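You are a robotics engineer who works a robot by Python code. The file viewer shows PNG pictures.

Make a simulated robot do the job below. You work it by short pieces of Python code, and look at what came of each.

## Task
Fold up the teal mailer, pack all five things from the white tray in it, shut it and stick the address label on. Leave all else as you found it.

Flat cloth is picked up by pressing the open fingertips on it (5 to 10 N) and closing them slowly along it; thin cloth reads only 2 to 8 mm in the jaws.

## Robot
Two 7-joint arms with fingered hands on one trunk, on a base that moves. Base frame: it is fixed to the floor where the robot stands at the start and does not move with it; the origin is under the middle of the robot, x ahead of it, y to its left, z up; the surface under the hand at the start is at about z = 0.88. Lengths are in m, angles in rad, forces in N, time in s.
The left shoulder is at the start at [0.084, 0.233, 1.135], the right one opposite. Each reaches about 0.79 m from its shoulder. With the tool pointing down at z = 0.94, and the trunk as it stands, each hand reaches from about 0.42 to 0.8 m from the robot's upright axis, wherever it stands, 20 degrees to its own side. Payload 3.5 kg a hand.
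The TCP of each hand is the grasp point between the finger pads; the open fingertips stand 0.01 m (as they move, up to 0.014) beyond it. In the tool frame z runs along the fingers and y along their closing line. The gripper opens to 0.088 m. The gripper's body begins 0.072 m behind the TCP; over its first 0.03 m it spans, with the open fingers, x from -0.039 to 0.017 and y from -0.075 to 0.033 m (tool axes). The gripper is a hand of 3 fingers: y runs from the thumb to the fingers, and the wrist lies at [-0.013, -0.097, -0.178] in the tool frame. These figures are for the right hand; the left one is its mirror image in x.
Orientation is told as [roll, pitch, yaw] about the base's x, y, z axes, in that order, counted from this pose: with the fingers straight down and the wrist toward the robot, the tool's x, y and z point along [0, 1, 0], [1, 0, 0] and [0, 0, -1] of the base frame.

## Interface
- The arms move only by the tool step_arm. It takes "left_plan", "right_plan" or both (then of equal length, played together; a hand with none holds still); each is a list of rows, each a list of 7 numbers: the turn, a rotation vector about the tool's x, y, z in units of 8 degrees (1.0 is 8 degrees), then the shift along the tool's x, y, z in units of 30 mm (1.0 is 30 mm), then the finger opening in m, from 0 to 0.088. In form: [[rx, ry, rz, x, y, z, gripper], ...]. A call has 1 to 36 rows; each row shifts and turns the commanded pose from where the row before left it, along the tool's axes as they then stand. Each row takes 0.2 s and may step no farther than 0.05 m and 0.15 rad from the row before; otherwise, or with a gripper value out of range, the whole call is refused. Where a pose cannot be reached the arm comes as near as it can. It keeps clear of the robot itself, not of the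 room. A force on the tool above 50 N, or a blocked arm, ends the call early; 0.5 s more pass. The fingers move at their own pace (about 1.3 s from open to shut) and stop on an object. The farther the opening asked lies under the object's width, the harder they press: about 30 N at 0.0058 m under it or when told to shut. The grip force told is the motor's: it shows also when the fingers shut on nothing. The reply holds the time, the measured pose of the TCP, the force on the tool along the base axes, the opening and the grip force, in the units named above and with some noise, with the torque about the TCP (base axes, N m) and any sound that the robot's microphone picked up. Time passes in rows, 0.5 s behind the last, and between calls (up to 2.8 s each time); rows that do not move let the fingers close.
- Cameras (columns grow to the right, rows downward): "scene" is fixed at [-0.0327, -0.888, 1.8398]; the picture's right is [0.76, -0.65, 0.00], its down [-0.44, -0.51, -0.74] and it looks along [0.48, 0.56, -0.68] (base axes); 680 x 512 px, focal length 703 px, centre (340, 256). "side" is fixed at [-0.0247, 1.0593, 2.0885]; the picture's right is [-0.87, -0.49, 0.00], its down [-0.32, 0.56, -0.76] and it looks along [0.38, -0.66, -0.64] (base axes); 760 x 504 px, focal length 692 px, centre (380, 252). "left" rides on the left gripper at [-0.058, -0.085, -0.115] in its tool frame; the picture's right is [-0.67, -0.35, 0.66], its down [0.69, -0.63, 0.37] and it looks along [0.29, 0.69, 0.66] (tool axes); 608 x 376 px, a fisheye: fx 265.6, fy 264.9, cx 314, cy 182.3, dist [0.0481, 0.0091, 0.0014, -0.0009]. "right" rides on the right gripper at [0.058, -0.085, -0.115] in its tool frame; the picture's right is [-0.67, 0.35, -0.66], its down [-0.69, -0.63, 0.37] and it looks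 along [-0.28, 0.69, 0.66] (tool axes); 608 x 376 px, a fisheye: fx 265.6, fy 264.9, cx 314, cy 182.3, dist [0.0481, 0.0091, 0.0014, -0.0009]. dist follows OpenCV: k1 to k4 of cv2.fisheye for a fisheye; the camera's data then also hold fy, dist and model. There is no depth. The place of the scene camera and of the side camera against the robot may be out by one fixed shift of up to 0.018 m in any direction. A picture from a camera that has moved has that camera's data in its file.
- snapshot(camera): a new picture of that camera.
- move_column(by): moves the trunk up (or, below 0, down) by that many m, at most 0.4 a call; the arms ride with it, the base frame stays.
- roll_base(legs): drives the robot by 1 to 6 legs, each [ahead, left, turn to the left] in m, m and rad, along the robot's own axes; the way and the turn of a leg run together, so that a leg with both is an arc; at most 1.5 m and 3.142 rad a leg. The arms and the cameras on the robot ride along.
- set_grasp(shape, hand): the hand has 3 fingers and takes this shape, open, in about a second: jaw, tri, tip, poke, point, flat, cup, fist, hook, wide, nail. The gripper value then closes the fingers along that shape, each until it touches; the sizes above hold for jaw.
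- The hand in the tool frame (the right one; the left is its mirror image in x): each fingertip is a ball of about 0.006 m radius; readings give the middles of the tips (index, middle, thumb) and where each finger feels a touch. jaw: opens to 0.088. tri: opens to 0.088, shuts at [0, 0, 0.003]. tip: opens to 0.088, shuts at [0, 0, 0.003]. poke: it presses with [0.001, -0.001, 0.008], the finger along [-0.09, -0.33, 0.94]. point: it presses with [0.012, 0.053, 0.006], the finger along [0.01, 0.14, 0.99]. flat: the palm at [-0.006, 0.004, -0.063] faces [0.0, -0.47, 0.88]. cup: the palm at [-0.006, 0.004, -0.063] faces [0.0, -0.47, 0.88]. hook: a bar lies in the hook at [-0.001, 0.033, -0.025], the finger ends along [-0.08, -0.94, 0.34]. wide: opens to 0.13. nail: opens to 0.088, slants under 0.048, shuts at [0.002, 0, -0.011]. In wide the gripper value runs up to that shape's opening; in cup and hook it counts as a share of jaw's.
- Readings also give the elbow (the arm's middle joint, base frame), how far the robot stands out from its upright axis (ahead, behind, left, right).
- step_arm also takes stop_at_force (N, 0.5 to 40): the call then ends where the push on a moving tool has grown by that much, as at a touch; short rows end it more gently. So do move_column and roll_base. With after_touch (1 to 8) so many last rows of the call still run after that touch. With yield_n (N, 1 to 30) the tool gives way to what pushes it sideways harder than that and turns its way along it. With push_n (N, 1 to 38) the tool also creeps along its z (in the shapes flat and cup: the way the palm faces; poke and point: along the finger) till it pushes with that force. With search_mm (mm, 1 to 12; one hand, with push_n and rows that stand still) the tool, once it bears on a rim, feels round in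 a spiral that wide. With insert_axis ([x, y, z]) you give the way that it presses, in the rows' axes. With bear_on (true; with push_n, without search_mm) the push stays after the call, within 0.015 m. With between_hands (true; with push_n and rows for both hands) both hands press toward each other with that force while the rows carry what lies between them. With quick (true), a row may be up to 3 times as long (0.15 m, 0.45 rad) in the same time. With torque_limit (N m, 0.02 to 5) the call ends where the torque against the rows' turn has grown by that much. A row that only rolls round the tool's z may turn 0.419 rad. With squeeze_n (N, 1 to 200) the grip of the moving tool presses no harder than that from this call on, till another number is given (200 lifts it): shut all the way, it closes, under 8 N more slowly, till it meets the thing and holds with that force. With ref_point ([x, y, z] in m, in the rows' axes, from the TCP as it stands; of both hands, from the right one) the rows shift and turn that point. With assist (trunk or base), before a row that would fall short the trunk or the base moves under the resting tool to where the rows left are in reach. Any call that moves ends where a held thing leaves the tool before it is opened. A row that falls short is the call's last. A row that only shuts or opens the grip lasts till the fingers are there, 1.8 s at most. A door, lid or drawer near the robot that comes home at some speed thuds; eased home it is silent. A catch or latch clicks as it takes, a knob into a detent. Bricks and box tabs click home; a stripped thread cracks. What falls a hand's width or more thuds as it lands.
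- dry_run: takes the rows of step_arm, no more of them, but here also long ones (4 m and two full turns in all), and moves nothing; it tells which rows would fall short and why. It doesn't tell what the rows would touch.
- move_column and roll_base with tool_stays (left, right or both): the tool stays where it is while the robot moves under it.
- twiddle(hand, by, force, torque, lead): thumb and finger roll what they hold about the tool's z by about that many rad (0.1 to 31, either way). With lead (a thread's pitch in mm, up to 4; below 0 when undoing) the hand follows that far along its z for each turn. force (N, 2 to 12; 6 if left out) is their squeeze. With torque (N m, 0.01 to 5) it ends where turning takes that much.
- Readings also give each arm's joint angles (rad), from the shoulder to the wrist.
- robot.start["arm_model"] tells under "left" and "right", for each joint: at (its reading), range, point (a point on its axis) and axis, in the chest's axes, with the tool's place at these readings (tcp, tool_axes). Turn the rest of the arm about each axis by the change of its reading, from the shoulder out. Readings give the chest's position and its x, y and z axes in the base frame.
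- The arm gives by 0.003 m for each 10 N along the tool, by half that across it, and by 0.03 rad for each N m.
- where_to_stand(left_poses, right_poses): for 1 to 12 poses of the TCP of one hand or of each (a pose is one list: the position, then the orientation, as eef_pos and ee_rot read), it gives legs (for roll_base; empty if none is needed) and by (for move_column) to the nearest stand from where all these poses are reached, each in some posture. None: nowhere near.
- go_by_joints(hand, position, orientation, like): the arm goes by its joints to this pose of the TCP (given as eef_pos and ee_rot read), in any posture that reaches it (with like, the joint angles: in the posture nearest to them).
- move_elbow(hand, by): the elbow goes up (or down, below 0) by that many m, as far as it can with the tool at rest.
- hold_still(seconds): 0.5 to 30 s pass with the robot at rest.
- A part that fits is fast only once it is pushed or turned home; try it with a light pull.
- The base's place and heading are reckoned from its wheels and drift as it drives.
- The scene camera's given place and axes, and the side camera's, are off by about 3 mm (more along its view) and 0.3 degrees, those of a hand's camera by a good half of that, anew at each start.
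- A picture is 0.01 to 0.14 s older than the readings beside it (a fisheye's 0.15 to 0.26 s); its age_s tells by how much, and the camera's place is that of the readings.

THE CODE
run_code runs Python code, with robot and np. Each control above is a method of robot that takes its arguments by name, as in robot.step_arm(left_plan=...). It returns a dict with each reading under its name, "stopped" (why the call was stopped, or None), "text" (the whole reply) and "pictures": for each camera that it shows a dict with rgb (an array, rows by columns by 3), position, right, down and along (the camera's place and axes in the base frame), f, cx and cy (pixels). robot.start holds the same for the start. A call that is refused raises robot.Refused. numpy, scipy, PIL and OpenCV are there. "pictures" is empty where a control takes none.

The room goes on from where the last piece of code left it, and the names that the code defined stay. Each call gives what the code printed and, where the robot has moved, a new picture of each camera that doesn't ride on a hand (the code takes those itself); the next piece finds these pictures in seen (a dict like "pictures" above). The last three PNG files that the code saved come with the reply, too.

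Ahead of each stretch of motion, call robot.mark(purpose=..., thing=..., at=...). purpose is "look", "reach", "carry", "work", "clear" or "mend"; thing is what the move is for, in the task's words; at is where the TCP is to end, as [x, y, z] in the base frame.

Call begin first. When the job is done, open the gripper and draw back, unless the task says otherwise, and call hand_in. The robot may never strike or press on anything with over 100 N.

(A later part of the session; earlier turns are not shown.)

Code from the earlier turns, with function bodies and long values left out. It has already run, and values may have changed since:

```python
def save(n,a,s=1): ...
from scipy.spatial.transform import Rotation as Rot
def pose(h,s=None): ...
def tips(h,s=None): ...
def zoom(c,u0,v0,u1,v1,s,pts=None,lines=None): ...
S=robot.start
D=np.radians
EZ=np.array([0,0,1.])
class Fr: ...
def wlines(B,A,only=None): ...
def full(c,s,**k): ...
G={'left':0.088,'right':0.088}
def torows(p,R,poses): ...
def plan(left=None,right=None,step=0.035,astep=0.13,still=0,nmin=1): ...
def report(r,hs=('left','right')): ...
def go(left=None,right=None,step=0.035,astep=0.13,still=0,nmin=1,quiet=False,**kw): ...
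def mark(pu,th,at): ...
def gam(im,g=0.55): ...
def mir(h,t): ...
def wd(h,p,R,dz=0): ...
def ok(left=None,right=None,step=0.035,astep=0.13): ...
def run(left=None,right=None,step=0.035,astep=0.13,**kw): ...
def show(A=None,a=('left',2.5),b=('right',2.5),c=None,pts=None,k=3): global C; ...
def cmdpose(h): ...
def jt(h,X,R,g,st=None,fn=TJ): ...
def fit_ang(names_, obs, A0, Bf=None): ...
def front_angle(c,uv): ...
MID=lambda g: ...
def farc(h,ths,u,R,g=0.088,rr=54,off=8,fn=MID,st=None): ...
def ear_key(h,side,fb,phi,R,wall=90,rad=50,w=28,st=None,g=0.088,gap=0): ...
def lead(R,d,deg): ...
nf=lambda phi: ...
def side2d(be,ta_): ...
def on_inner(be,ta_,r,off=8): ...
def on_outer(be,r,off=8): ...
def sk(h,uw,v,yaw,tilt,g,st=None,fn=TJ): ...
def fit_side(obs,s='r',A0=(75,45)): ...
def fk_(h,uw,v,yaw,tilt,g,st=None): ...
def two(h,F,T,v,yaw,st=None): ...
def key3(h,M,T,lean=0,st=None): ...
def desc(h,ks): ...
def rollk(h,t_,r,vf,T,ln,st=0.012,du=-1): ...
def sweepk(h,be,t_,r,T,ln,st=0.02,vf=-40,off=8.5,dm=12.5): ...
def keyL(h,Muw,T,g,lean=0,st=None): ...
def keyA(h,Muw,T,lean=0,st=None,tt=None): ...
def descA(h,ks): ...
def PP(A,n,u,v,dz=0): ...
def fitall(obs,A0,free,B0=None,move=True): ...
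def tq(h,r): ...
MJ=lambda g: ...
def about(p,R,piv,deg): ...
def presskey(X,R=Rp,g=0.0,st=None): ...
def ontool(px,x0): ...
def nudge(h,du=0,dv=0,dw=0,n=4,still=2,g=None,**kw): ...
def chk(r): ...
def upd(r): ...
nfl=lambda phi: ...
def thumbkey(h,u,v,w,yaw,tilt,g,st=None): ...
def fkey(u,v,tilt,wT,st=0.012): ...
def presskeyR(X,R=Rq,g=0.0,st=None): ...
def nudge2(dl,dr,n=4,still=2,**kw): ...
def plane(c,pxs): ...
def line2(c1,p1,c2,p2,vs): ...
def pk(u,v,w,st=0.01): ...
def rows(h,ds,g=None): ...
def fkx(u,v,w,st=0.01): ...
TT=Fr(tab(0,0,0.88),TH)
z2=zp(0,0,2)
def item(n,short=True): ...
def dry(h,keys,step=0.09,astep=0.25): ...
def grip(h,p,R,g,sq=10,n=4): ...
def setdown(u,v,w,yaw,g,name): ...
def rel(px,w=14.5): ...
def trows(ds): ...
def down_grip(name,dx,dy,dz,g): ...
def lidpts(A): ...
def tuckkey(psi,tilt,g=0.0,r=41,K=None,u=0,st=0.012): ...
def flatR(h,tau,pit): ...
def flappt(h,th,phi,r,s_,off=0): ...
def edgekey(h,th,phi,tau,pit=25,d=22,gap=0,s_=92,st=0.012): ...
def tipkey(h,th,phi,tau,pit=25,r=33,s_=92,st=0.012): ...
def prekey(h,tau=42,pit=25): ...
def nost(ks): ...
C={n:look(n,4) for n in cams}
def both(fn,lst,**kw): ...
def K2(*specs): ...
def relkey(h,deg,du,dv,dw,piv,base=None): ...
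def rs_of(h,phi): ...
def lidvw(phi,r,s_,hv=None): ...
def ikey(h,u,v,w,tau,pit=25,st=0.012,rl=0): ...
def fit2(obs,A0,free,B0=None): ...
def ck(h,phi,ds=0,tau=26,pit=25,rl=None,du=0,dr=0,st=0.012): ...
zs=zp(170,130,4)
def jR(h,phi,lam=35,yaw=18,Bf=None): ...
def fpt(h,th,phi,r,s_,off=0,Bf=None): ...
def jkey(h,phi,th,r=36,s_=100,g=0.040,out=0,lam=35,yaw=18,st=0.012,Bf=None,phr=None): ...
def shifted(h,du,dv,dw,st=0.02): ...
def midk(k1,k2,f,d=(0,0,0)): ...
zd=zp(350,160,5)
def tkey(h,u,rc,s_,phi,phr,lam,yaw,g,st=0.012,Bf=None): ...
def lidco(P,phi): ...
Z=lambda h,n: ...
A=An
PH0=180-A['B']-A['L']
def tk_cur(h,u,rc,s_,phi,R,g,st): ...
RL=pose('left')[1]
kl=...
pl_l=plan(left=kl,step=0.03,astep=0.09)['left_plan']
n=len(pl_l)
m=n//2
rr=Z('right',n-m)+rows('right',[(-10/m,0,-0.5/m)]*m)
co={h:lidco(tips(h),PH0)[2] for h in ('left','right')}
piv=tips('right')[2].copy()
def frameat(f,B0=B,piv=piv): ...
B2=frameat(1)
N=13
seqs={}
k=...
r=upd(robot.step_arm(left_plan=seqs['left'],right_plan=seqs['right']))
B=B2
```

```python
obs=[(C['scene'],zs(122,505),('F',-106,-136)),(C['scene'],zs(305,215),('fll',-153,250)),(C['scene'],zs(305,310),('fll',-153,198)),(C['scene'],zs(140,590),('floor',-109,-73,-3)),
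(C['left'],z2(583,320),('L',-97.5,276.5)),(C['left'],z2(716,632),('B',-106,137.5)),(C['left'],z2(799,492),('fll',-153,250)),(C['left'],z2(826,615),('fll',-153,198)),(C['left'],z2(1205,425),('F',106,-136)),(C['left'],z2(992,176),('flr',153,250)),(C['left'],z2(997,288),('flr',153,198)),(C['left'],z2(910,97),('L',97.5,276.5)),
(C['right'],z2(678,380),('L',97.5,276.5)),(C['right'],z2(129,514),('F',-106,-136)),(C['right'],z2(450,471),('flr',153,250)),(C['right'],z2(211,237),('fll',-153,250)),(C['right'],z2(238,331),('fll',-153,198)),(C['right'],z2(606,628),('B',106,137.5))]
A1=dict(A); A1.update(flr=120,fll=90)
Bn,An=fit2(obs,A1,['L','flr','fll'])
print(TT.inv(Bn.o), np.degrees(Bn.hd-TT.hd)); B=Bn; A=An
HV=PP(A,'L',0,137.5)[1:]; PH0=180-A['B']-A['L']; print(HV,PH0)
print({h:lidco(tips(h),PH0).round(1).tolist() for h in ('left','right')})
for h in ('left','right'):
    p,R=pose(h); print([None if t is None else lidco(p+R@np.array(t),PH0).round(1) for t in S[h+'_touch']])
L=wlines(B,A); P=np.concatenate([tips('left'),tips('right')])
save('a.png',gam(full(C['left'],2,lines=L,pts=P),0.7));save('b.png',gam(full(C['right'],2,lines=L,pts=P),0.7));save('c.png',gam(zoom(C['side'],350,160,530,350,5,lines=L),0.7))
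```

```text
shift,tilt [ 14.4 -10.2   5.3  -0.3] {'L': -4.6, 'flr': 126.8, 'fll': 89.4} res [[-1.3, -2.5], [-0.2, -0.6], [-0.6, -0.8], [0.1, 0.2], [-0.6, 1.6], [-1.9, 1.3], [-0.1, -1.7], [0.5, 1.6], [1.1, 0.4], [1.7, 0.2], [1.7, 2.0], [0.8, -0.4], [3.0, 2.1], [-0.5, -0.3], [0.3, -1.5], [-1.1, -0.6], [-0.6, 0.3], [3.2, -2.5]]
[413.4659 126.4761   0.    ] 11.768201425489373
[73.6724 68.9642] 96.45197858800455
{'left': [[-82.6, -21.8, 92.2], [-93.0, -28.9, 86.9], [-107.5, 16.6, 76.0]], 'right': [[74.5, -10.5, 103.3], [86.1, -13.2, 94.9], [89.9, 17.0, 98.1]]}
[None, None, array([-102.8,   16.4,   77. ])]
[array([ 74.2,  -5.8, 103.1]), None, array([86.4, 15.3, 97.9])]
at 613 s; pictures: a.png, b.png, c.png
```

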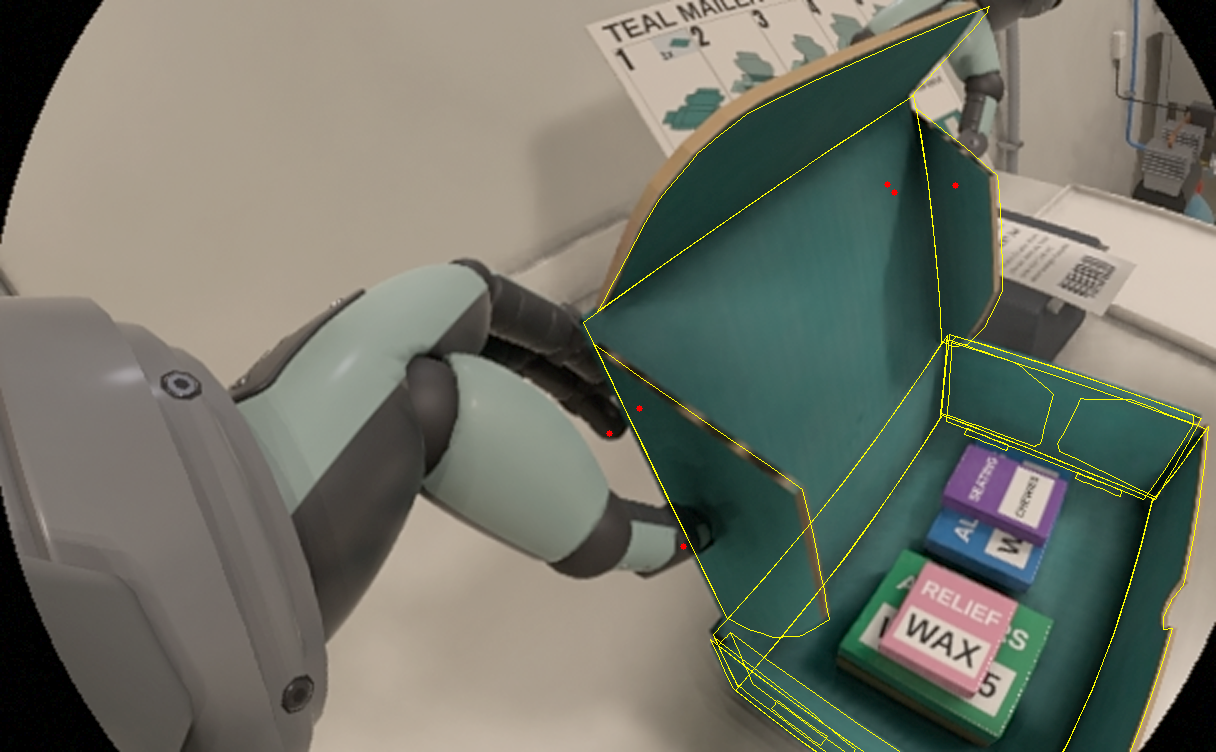

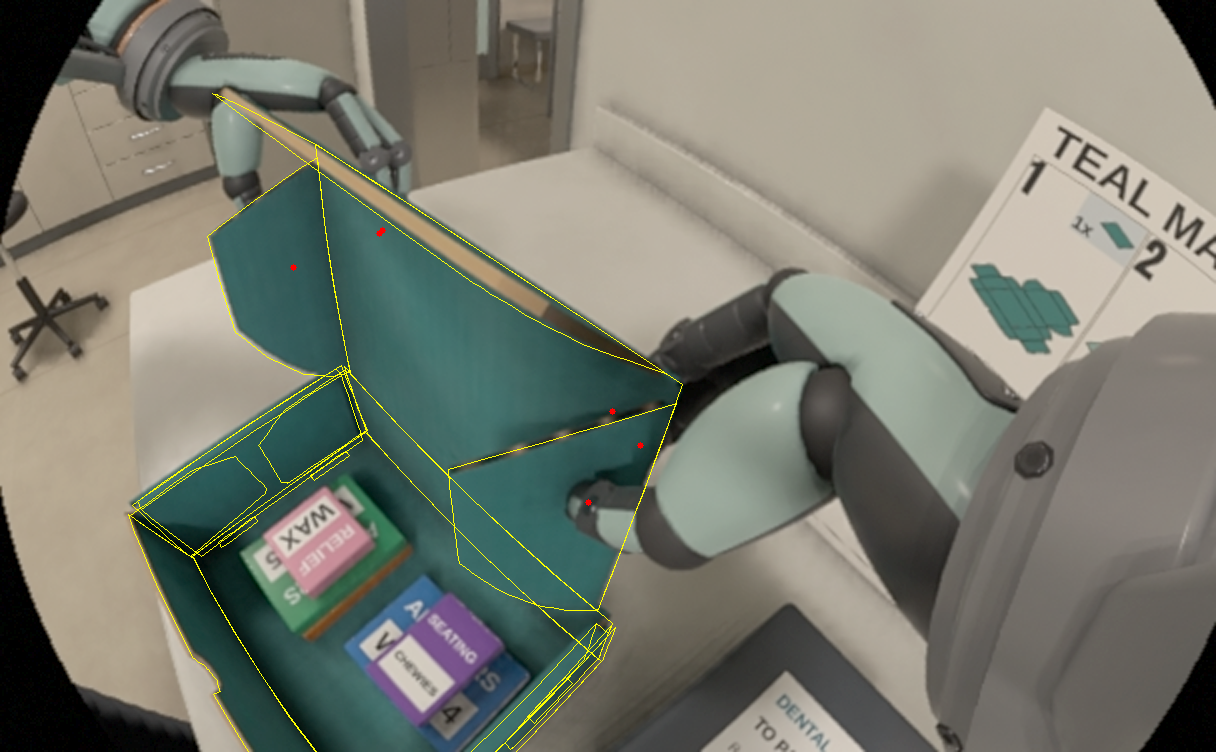

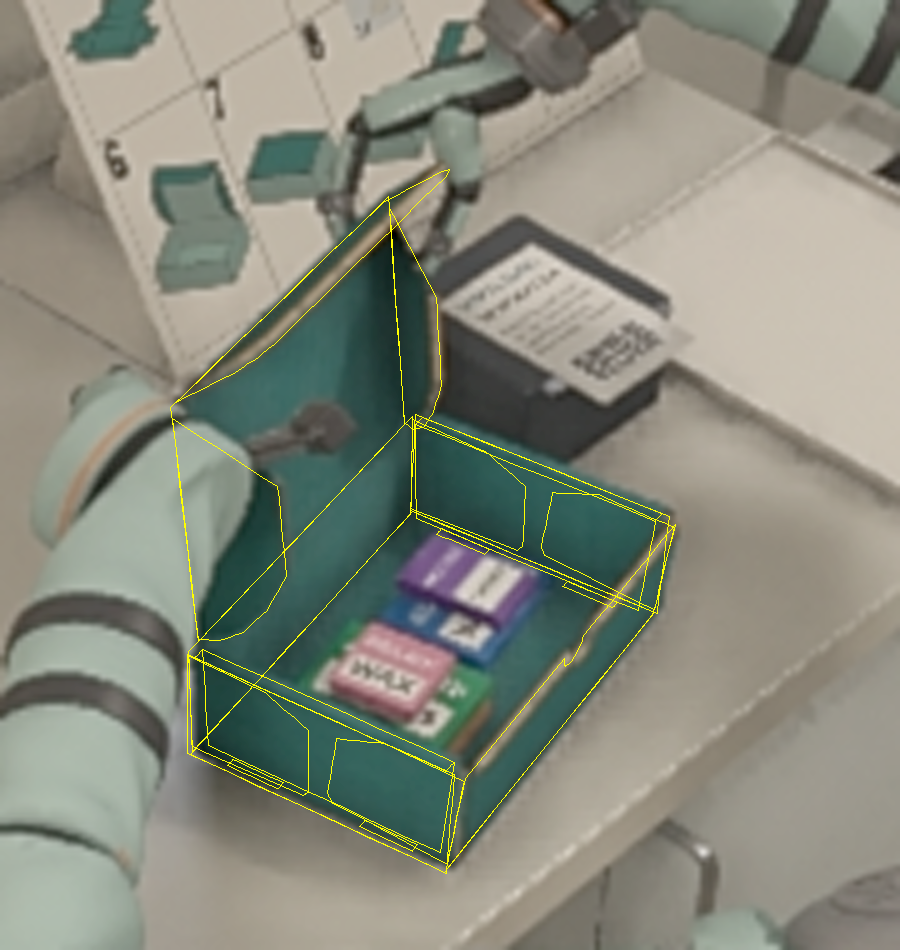

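```python
BASE={h:(pose(h)[0].copy(),pose(h)[1].copy(),tips(h)[2].copy()) for h in ('left','right')}; PHB=PH0; BB=B; HVB=np.array(HV)
def lk(h,phi,du=0,dr=0,ds=0,back=0,st=0.008):
    p,R,t=BASE[h]; piv=BB.p(0,*HVB); Rx=Rot.from_rotvec(BB.u*D(PHB-phi)).as_matrix(); Rb=Rot.from_rotvec(-BB.u*D(back)).as_matrix()
    p=t+Rb@(p-t); R=Rb@R
    es=-np.cos(D(phi))*BB.v+np.sin(D(phi))*EZ; er=-np.sin(D(phi))*BB.v-np.cos(D(phi))*EZ
    return (piv+Rx@(p-piv)+(BB.u*du+er*dr+es*ds)/1000,Rx@R,G[h],st)
kl=[lk('left',92,1,3,-1.5),lk('left',82,3.5,9,-1.5,3),lk('left',72,5.5,13,-1.5,6)]
kr=[lk('right',92,0,0,-2),lk('right',82,0,0,-2.5),lk('right',72,0,0,-2.5)]
print(B.inv(kr[-1][0]),B.inv(kl[-1][0]))
print(dry('left',kl+[lk('left',55,5.5,13,-1.5,10),lk('left',35,5.5,13,-1.5,15)]),dry('right',kr+[lk('right',55),lk('right',35)]))
mark('work','lid of the teal mailer',kr[-1][0])
r=go(kl,kr,step=0.02,astep=0.06,still=2); print(tq('left',r),tq('right',r))
A['L']=180-A['B']-72; A.update(fll=97); print({h:lidco(tips(h),72).round(1).tolist() for h in ('left','right')})
show(A,a=('left',2),b=('right',2),c=('side',350,160,530,350,5))
```

```text
[ 85.26    40.3296 162.2843] [-92.7451  39.5497 145.2666]
every row is in reach every row is in reach
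left tcp [-93.8  40.2 146.1] yaw -26.3 tilt 26.5 roll -22.2 F [-1.5  0.1  1.2] g 0.0318 0.1 tips [[-78.1, 57.4, 155.2], [-88.5, 65.4, 151.4], [-101.3, 23.1, 133.0]]
right tcp [ 85.5  39.8 163.5] yaw 19.8 tilt 21.3 roll 27.7 F [3.2 1.5 3.1] g 0.0194 1.0 tips [[73.6, 53.0, 169.0], [86.3, 57.1, 162.1], [89.8, 26.5, 155.4]]
  | left_mean force: [-0.18, 2.3, 0.89]
  | left_touch: [-, -, [-0.002, -0.0203, 0.006]]
  | right_mean force: [1.22, -2.69, 1.77]
  | right_touch: [[0.007, 0.0126, 0.0047], -, [0.0005, -0.0129, 0.0047]]
  | left joints allow a turn about the tool's z of: [5.411, -1.396]
  | right joints allow a turn about the tool's z of: [1.92, -1.745]
(array([-2.3, -0.4,  0.9]), array([-0.  ,  0.04, -0.04])) (array([2.6, 1.4, 1.8]), array([-0.02, -0.03, -0.02]))
{'left': [[-78.1, -11.2, 87.1], [-88.5, -17.6, 81.0], [-101.3, 28.4, 76.5]], 'right': [[73.6, -11.2, 101.5], [86.3, -13.0, 93.7], [89.8, 18.2, 96.8]]}
at 617 s; pictures: scene, side, a.png, b.png, c.png
```

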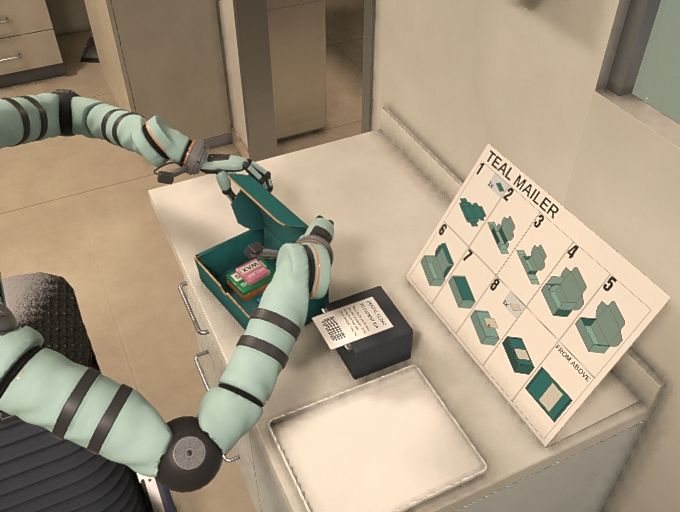

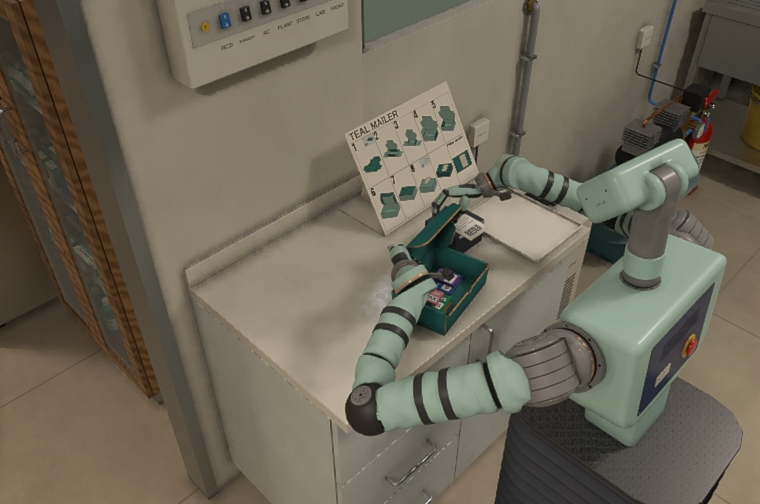

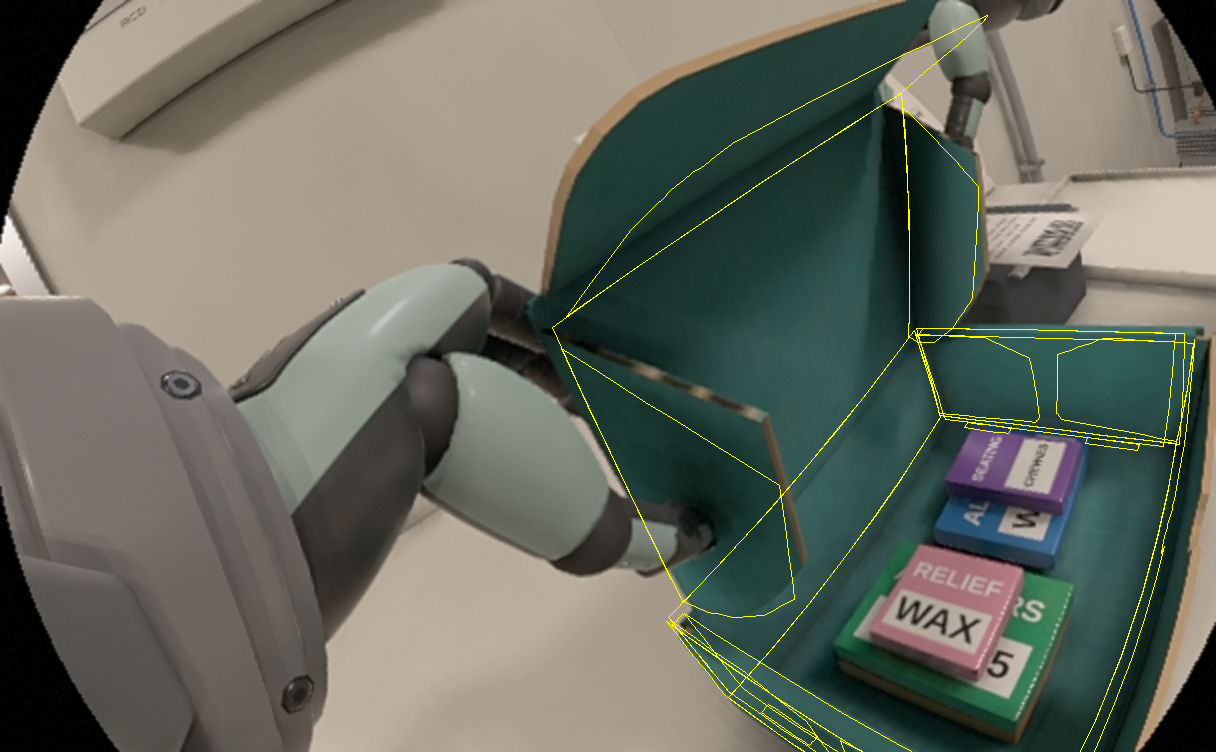

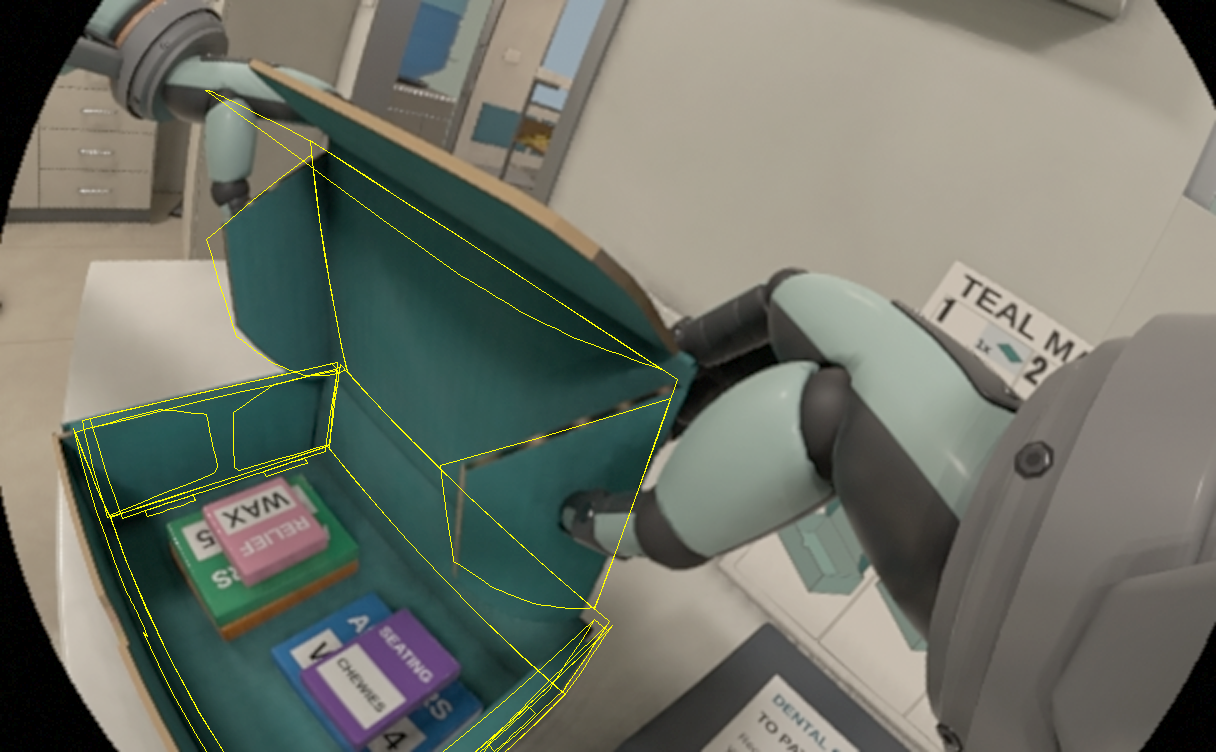

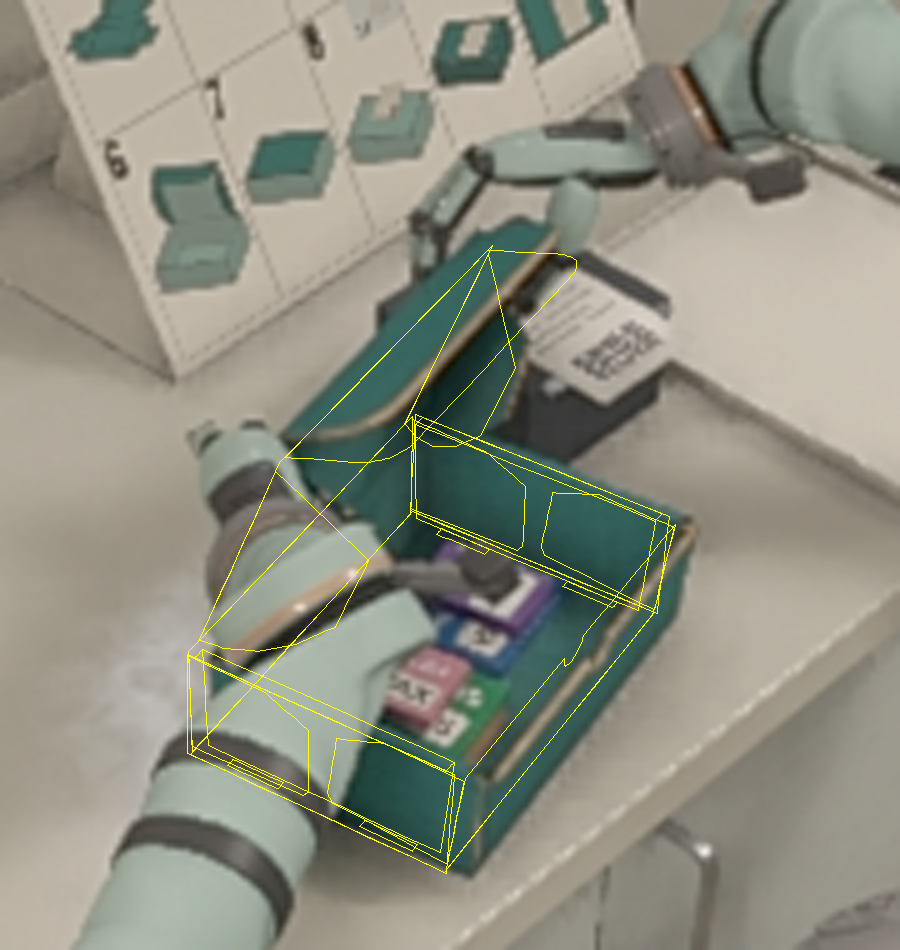

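```python
obs=[(C['side'],zd(470,878),('floor',-109,-73,-3)),(C['side'],zd(693,527),('F',106,-136)),(C['side'],zd(488,780),('F',-106,-136)),(C['side'],zd(283,438),('L',-97.5,276.5)),
(C['left'],z2(529,303),('L',-97.5,276.5)),(C['left'],z2(686,622),('B',-106,137.5)),(C['left'],z2(766,416),('fll',-153,250)),(C['left'],z2(803,562),('fll',-153,198)),(C['left'],z2(1212,338),('F',106,-136)),(C['left'],z2(976,155),('flr',153,250)),(C['left'],z2(988,272),('flr',153,198)),(C['left'],z2(877,88),('L',97.5,276.5)),
(C['right'],z2(693,358),('L',97.5,276.5)),(C['right'],z2(55,436),('F',-106,-136)),(C['right'],z2(463,468),('flr',153,250)),(C['right'],z2(454,575),('flr',153,198)),(C['right'],z2(225,232),('fll',-153,250)),(C['right'],z2(236,328),('fll',-153,198)),(C['right'],z2(597,624),('B',106,137.5))]
Bn,An=fit2(obs,A,['L','flr','fll'])
print(TT.inv(Bn.o), np.degrees(Bn.hd-TT.hd)); B=Bn; A=An
HV=PP(A,'L',0,137.5)[1:]; PH0=180-A['B']-A['L']; print(HV,PH0)
print({h:lidco(tips(h),PH0).round(1).tolist() for h in ('left','right')})
for q in ((109,73,0),(109,-73,0),(-109,-73,0)): print(TT.inv(B.p(*q)).round(0))
```

```text
shift,tilt [ 0.3 -7.8  0.3  0.3] {'L': 12.8, 'flr': 116.8, 'fll': 104.7} res [[-1.7, 1.4], [-0.7, 0.4], [-1.2, 1.0], [-3.3, 2.0], [0.4, 3.4], [-2.9, 1.4], [1.6, 0.7], [1.8, -0.6], [-0.7, 0.4], [2.6, 1.6], [0.7, 1.2], [2.5, -0.3], [3.3, -1.1], [0.3, -1.0], [0.8, -2.3], [1.8, 0.6], [-1.5, -5.8], [1.0, -0.2], [1.2, 2.8]]
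[415.3676 118.8538   0.    ] 12.064019834026627
[73.6724 68.9642] 79.08464940314416
{'left': [[-78.1, -8.5, 86.2], [-88.4, -15.7, 80.9], [-101.4, 29.4, 70.8]], 'right': [[73.6, -6.0, 100.7], [86.4, -8.7, 93.2], [89.6, 22.7, 92.4]]}
[507. 213.   0.]
[537.  70.   0.]
[324.  25.   0.]
at 617 s; pictures: none, as the robot has not moved
```

```python
BASE={h:(cmdpose(h)[0].copy(),pose(h)[1].copy(),tips(h)[2].copy()) for h in ('left','right')}; PHB=PH0; BB=B; HVB=np.array(HV)
kl=[lk('left',74,0,0,-1.5,1),lk('left',63,0,0,-2,4),lk('left',52,0,0,-2,7)]
kr=[lk('right',74,0,0,-2),lk('right',63,0,0,-3),lk('right',52,0,0,-3)]
mark('work','lid of the teal mailer',kr[-1][0])
r=run(kl,kr,step=0.02,astep=0.06,still=2); print(tq('left',r),tq('right',r))
A['L']=180-A['B']-55; print({h:lidco(tips(h),55).round(1).tolist() for h in ('left','right')})
show(A,a=('left',2),b=('right',2),c=('side',350,160,530,350,5))
```

```text
left tcp [-92.2  17.7 124.6] yaw -33.7 tilt 43.9 roll -9.7 F [-1.5  0.1  1. ] g 0.0323 0.0 tips [[-76.4, 30.7, 139.1], [-86.8, 39.5, 138.3], [-99.7, 6.5, 107.2]]
right tcp [ 84.9   9.9 139.8] yaw 27.0 tilt 46.4 roll 14.7 F [1.2 0.3 2.6] g 0.019 0.6 tips [[72.4, 20.3, 151.8], [85.8, 25.9, 146.5], [89.3, 1.2, 125.0]]
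  | left_mean force: [0.45, 1.32, -0.22]
  | left_touch: [-, -, [-0.0013, -0.0195, 0.0051]]
  | right_mean force: [0.15, -1.95, 2.65]
  | right_touch: [[0.0069, 0.0145, 0.0032], -, [0.002, -0.013, 0.0048]]
  | left joints allow a turn about the tool's z of: [4.189, -1.222]
  | right joints allow a turn about the tool's z of: [1.745, -4.014]
(array([-1.3,  0.4, -0.2]), array([0.01, 0.03, 0.  ])) (array([1.9, 0.3, 2.6]), array([-0.03, -0.  ,  0.01]))
{'left': [[-76.4, -5.0, 82.1], [-86.8, -11.8, 76.4], [-99.7, 33.1, 69.9]], 'right': [[72.4, -3.8, 98.4], [85.8, -5.3, 90.9], [89.3, 27.2, 87.4]]}
at 620 s; pictures: scene, side, a.png, b.png, c.png
```

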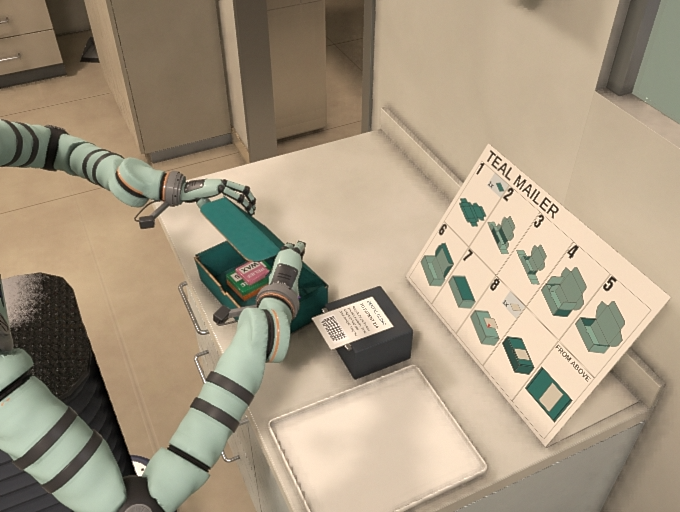

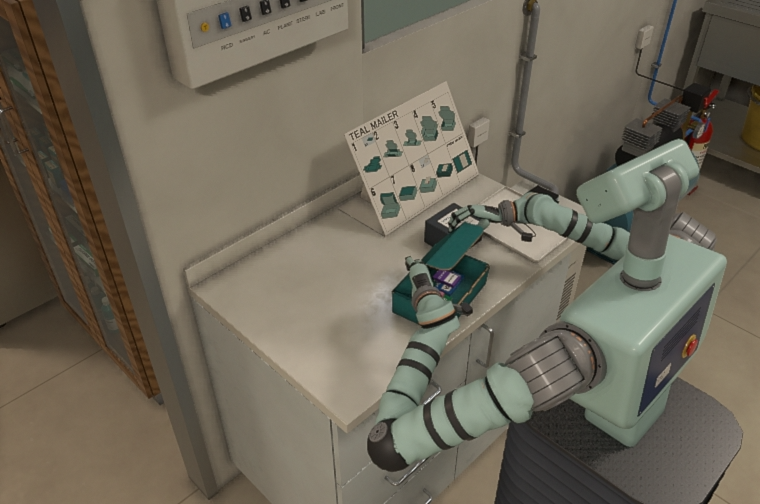

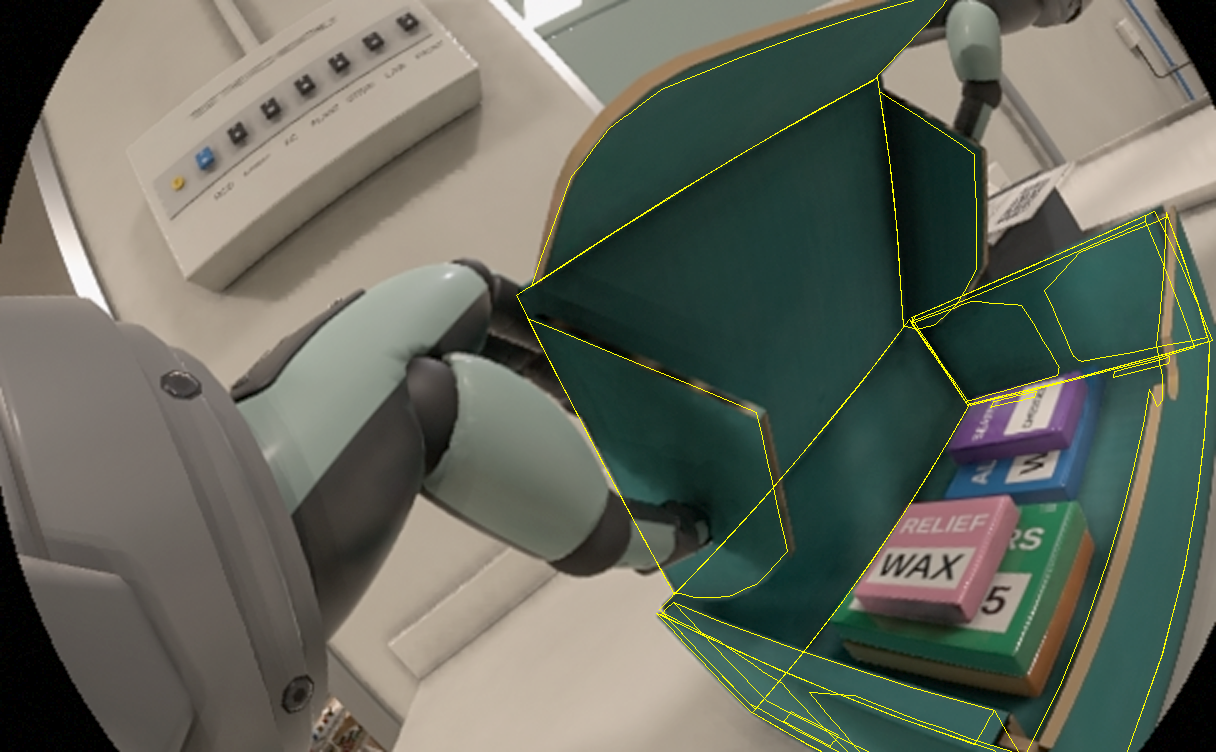

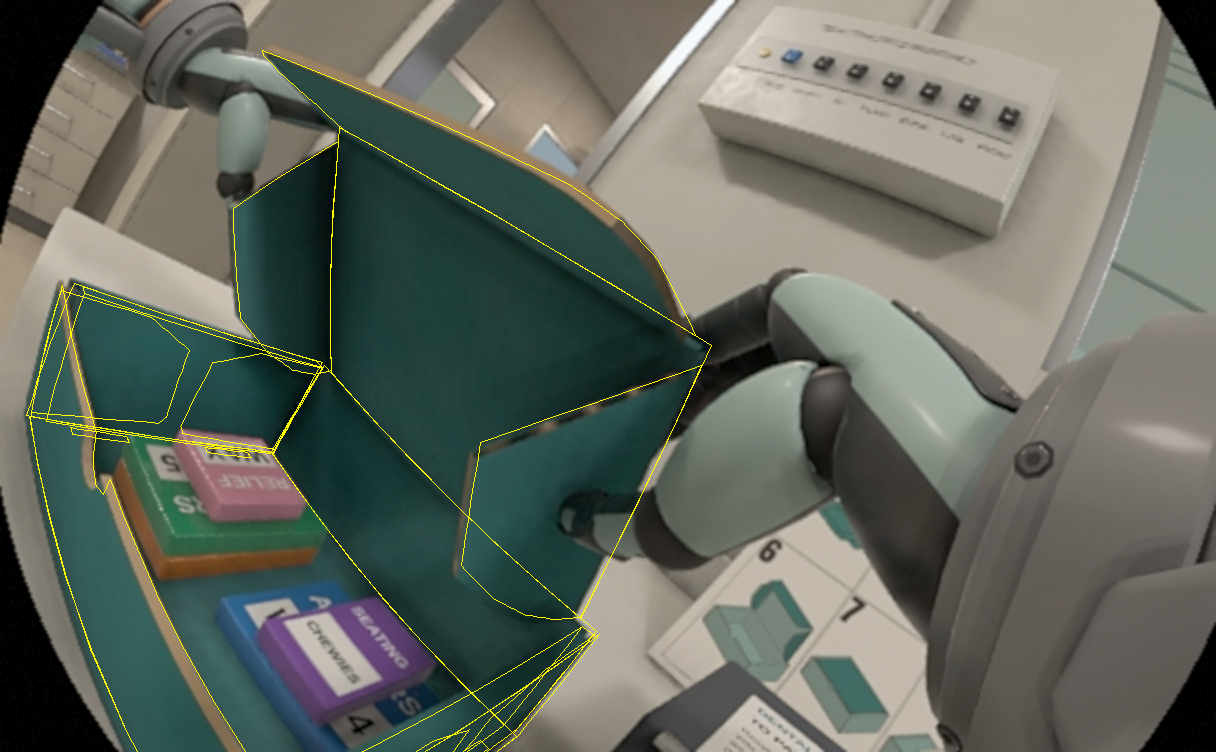

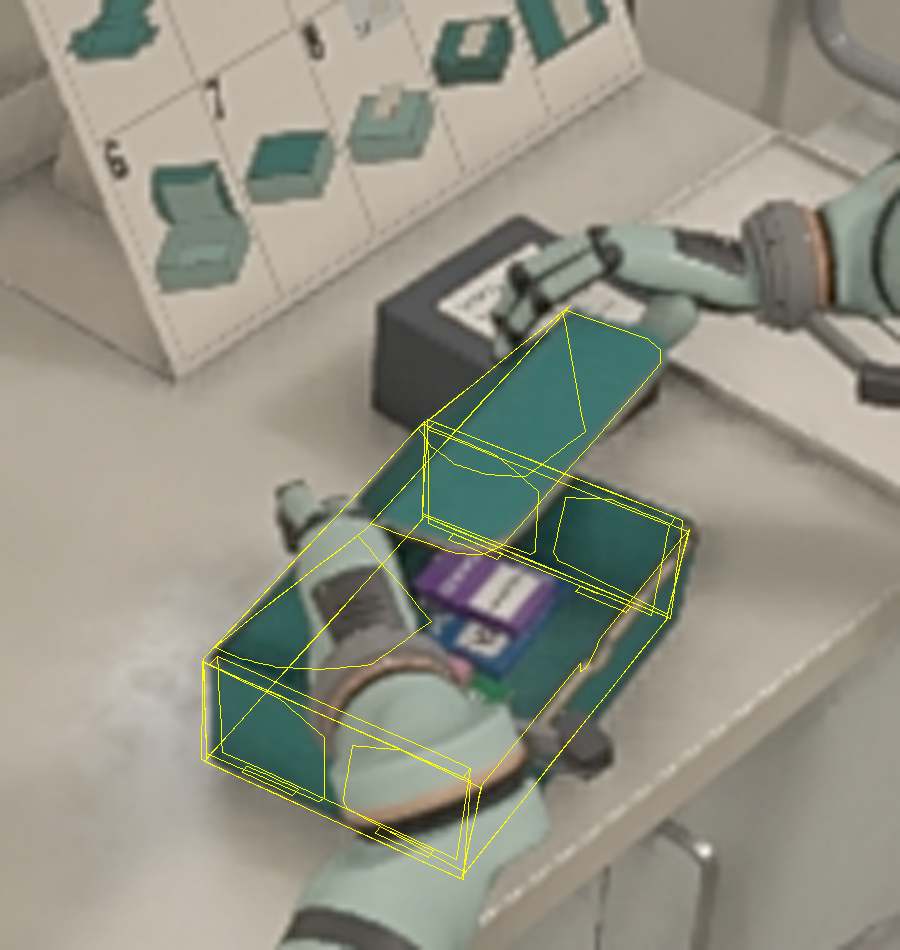

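```python
kl=[lk('left',46,0,-1,-1,9,st=0.008),lk('left',38,0,-5,1,11,st=0.008),lk('left',37,-10,-9,2,11,st=0.008),lk('left',37,-22,-16,3,11,st=0.008)]
kr=[lk('right',45,0,0,-3),lk('right',35,0,0,-3),lk('right',26,0,0,-2.5)]
assert ok(kl,kr)
pl=plan(kl,kr,0.02,0.06)
ex=rows('right',[(0,0,0)]); Rend=kr[-1][1]
out=[[0,0,0,*(Rend.T@(B.u*a+EZ*c)/30),G['right']] for a,c in ((3,0),(5,0.5),(5,0.5),(4,1))]
pl['right_plan']+=out+Z('right',2); pl['left_plan']+=Z('left',6)
mark('work','lid of the teal mailer',kr[-1][0])
r=upd(robot.step_arm(**pl)); report(r); print(tq('left',r),tq('right',r))
A['L']=180-A['B']-30; A.update(flr=90,fll=90); print({h:lidco(tips(h),30).round(1).tolist() for h in ('left','right')})
show(A,a=('left',2),b=('right',2),c=('side',350,160,530,350,5))
```

```text
STOPPED: stopped in row 15 (right hand): the held thing left the tool; the commanded pose is now the measured one
left tcp [-117.4   15.9  122.4] yaw -41.4 tilt 52.5 roll 0.3 F [ 0.6  0.2 -0.6] g 0.0381 0.0 tips [[-102.0, 25.9, 140.2], [-111.9, 34.8, 139.9], [-126.4, 5.4, 99.9]]
right tcp [101.9 -16.1 103.2] yaw 52.6 tilt 66.6 roll -15.1 F [1.3 1.7 2.5] g 0.0202 0.1 tips [[90.1, -12.4, 115.5], [101.6, -4.6, 116.5], [105.6, -17.0, 86.6]]
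  | left_mean force: [0.27, 0.12, 0.33]
  | right_mean force: [1.11, 0.61, 0.83]
  | right_touch: [[0.0072, 0.0136, 0.0041], -, -]
  | left joints allow a turn about the tool's z of: [4.014, -1.222]
  | right joints allow a turn about the tool's z of: [0.524, -6.283]
  | stopped in row 15 (right hand): the held thing left the tool; the commanded pose is now the measured one
(array([-0.1,  0.3,  0.3]), array([-0.03,  0.04, -0.03])) (array([-0.7,  1.1,  0.8]), array([-0.  ,  0.03,  0.02]))
{'left': [[-102.0, -37.8, 77.0], [-111.9, -42.0, 69.2], [-126.4, 7.4, 74.6]], 'right': [[90.1, 2.8, 97.8], [101.6, -2.0, 91.6], [105.6, 30.1, 87.4]]}
at 623 s; pictures: scene, side, a.png, b.png, c.png
```

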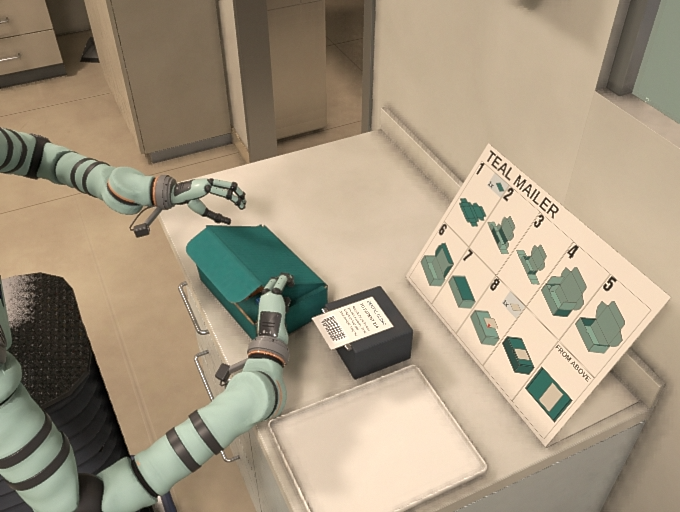

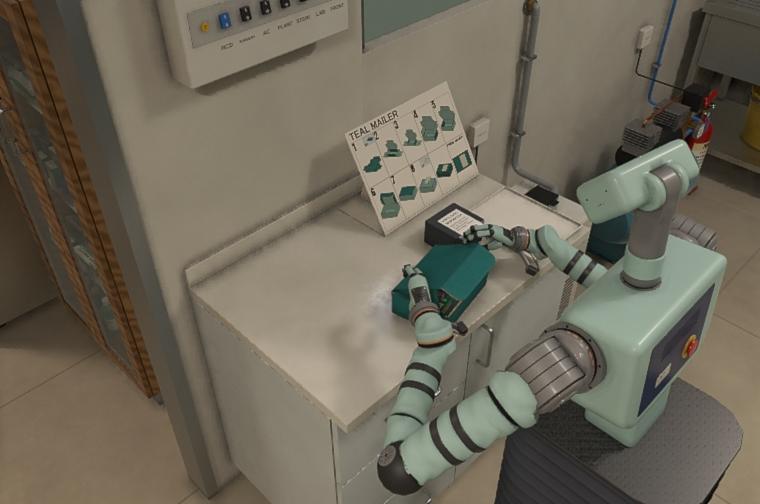

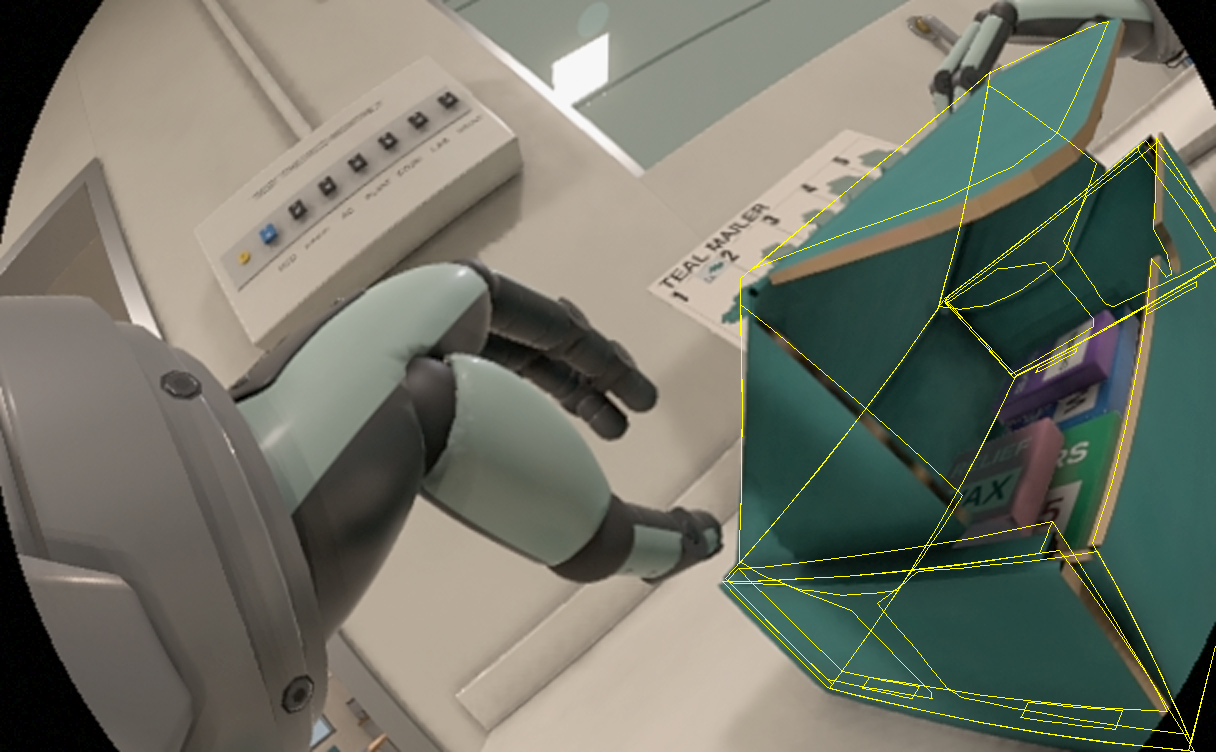

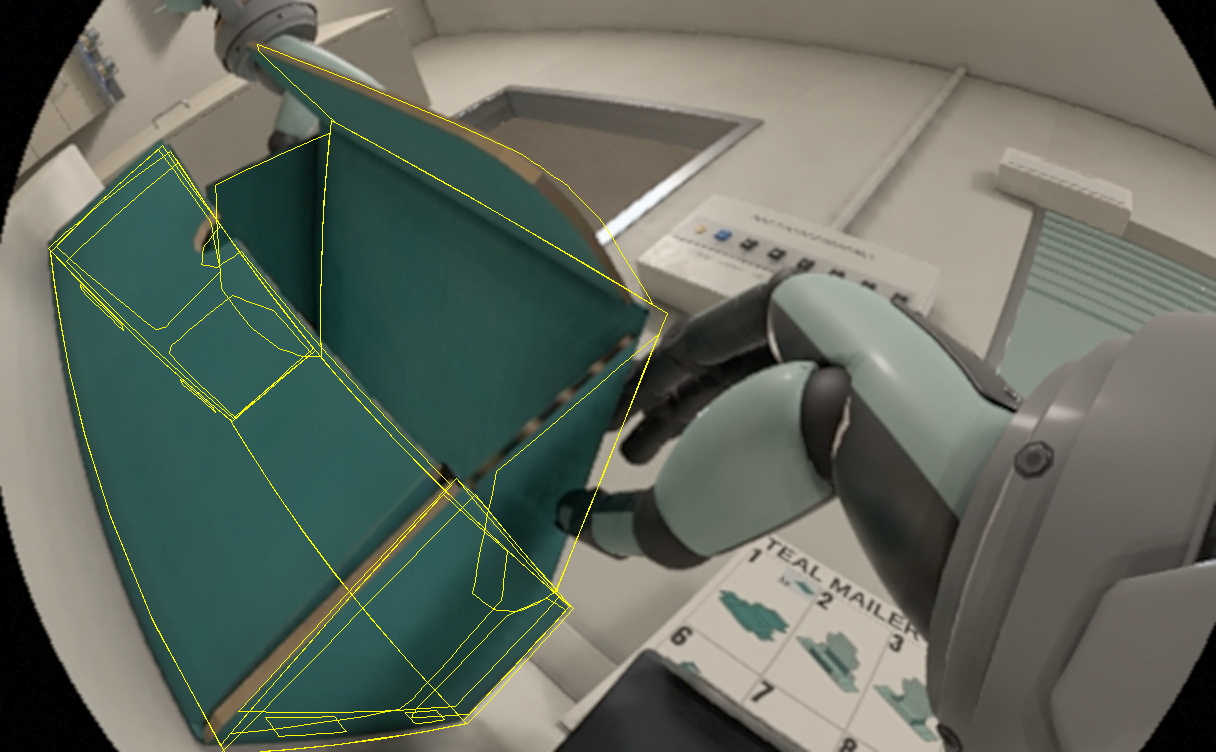

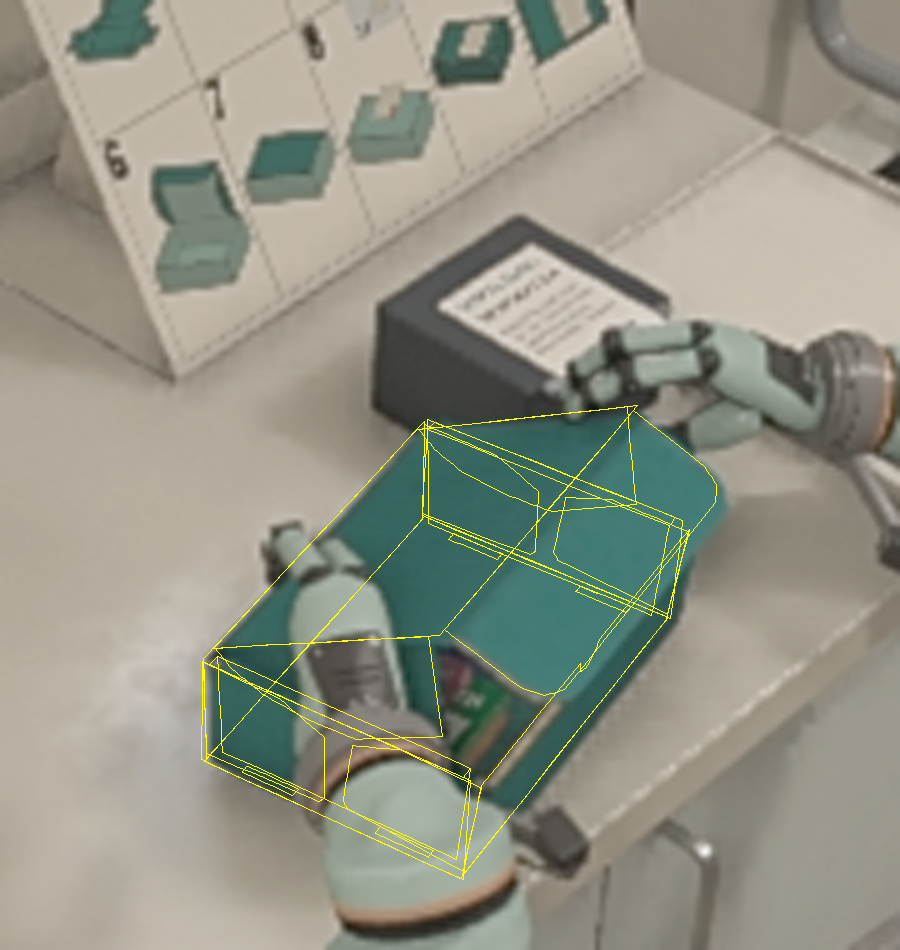

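```python
obs=[(C['left'],z2(742,290),('L',-97.5,276.5)),(C['left'],z2(724,582),('B',-106,137.5)),(C['left'],z2(1157,137),('F',106,-136)),(C['left'],z2(1090,556),('F',-106,-136)),(C['left'],z2(828,690),('floor',-109,73,-3)),(C['left'],z2(968,528),('fll',-153,250)),
(C['right'],z2(648,308),('L',97.5,276.5)),(C['right'],z2(450,482),('F',106,-136)),(C['right'],z2(205,742),('floor',108,-73,-3)),(C['right'],z2(50,250),('floor',-108,-73,-3)),(C['right'],z2(162,146),('F',-106,-136)),(C['right'],z2(570,606),('B',106,137.5)),(C['right'],z2(466,724),('floor',109,73,-3)),(C['right'],z2(257,52),('T',-85,332))]
Bn,An=fit2(obs,A,['L','F','T'])
print(TT.inv(Bn.o), np.degrees(Bn.hd-TT.hd)); B=Bn; A=An
HV=PP(A,'L',0,137.5)[1:]; PH0=180-A['B']-A['L']; print(HV,PH0)
print({h:lidco(tips(h),PH0).round(1).tolist() for h in ('left','right')})
L=wlines(B,A)
save('a.png',gam(full(C['left'],2,lines=L),0.7));save('b.png',gam(full(C['right'],2,lines=L),0.7));save('c.png',gam(zoom(C['scene'],170,170,400,370,4.5,lines=L),0.7))
```

```text
shift,tilt [-2.2  1.2 -0.2  0.1] {'L': 63.5, 'F': 83.7, 'T': 48.2} res [[2.3, 2.5], [-2.1, -0.5], [-0.6, 1.0], [-2.5, 0.2], [-1.7, 3.0], [-2.1, -5.4], [1.9, 2.5], [-4.2, -3.1], [0.7, 5.5], [-2.6, 1.4], [-0.3, -0.3], [-1.7, -1.9], [-1.9, 0.7], [-3.8, -3.5]]
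[412.9508 119.6031   0.    ] 11.881792208271188
[73.6724 68.9642] 28.336240086579288
{'left': [[-99.8, -39.3, 77.2], [-109.8, -43.2, 69.3], [-124.2, 6.0, 76.2]], 'right': [[92.4, 0.4, 98.7], [103.9, -4.3, 92.3], [107.9, 27.9, 89.0]]}
at 623 s; pictures: a.png, b.png, c.png
```

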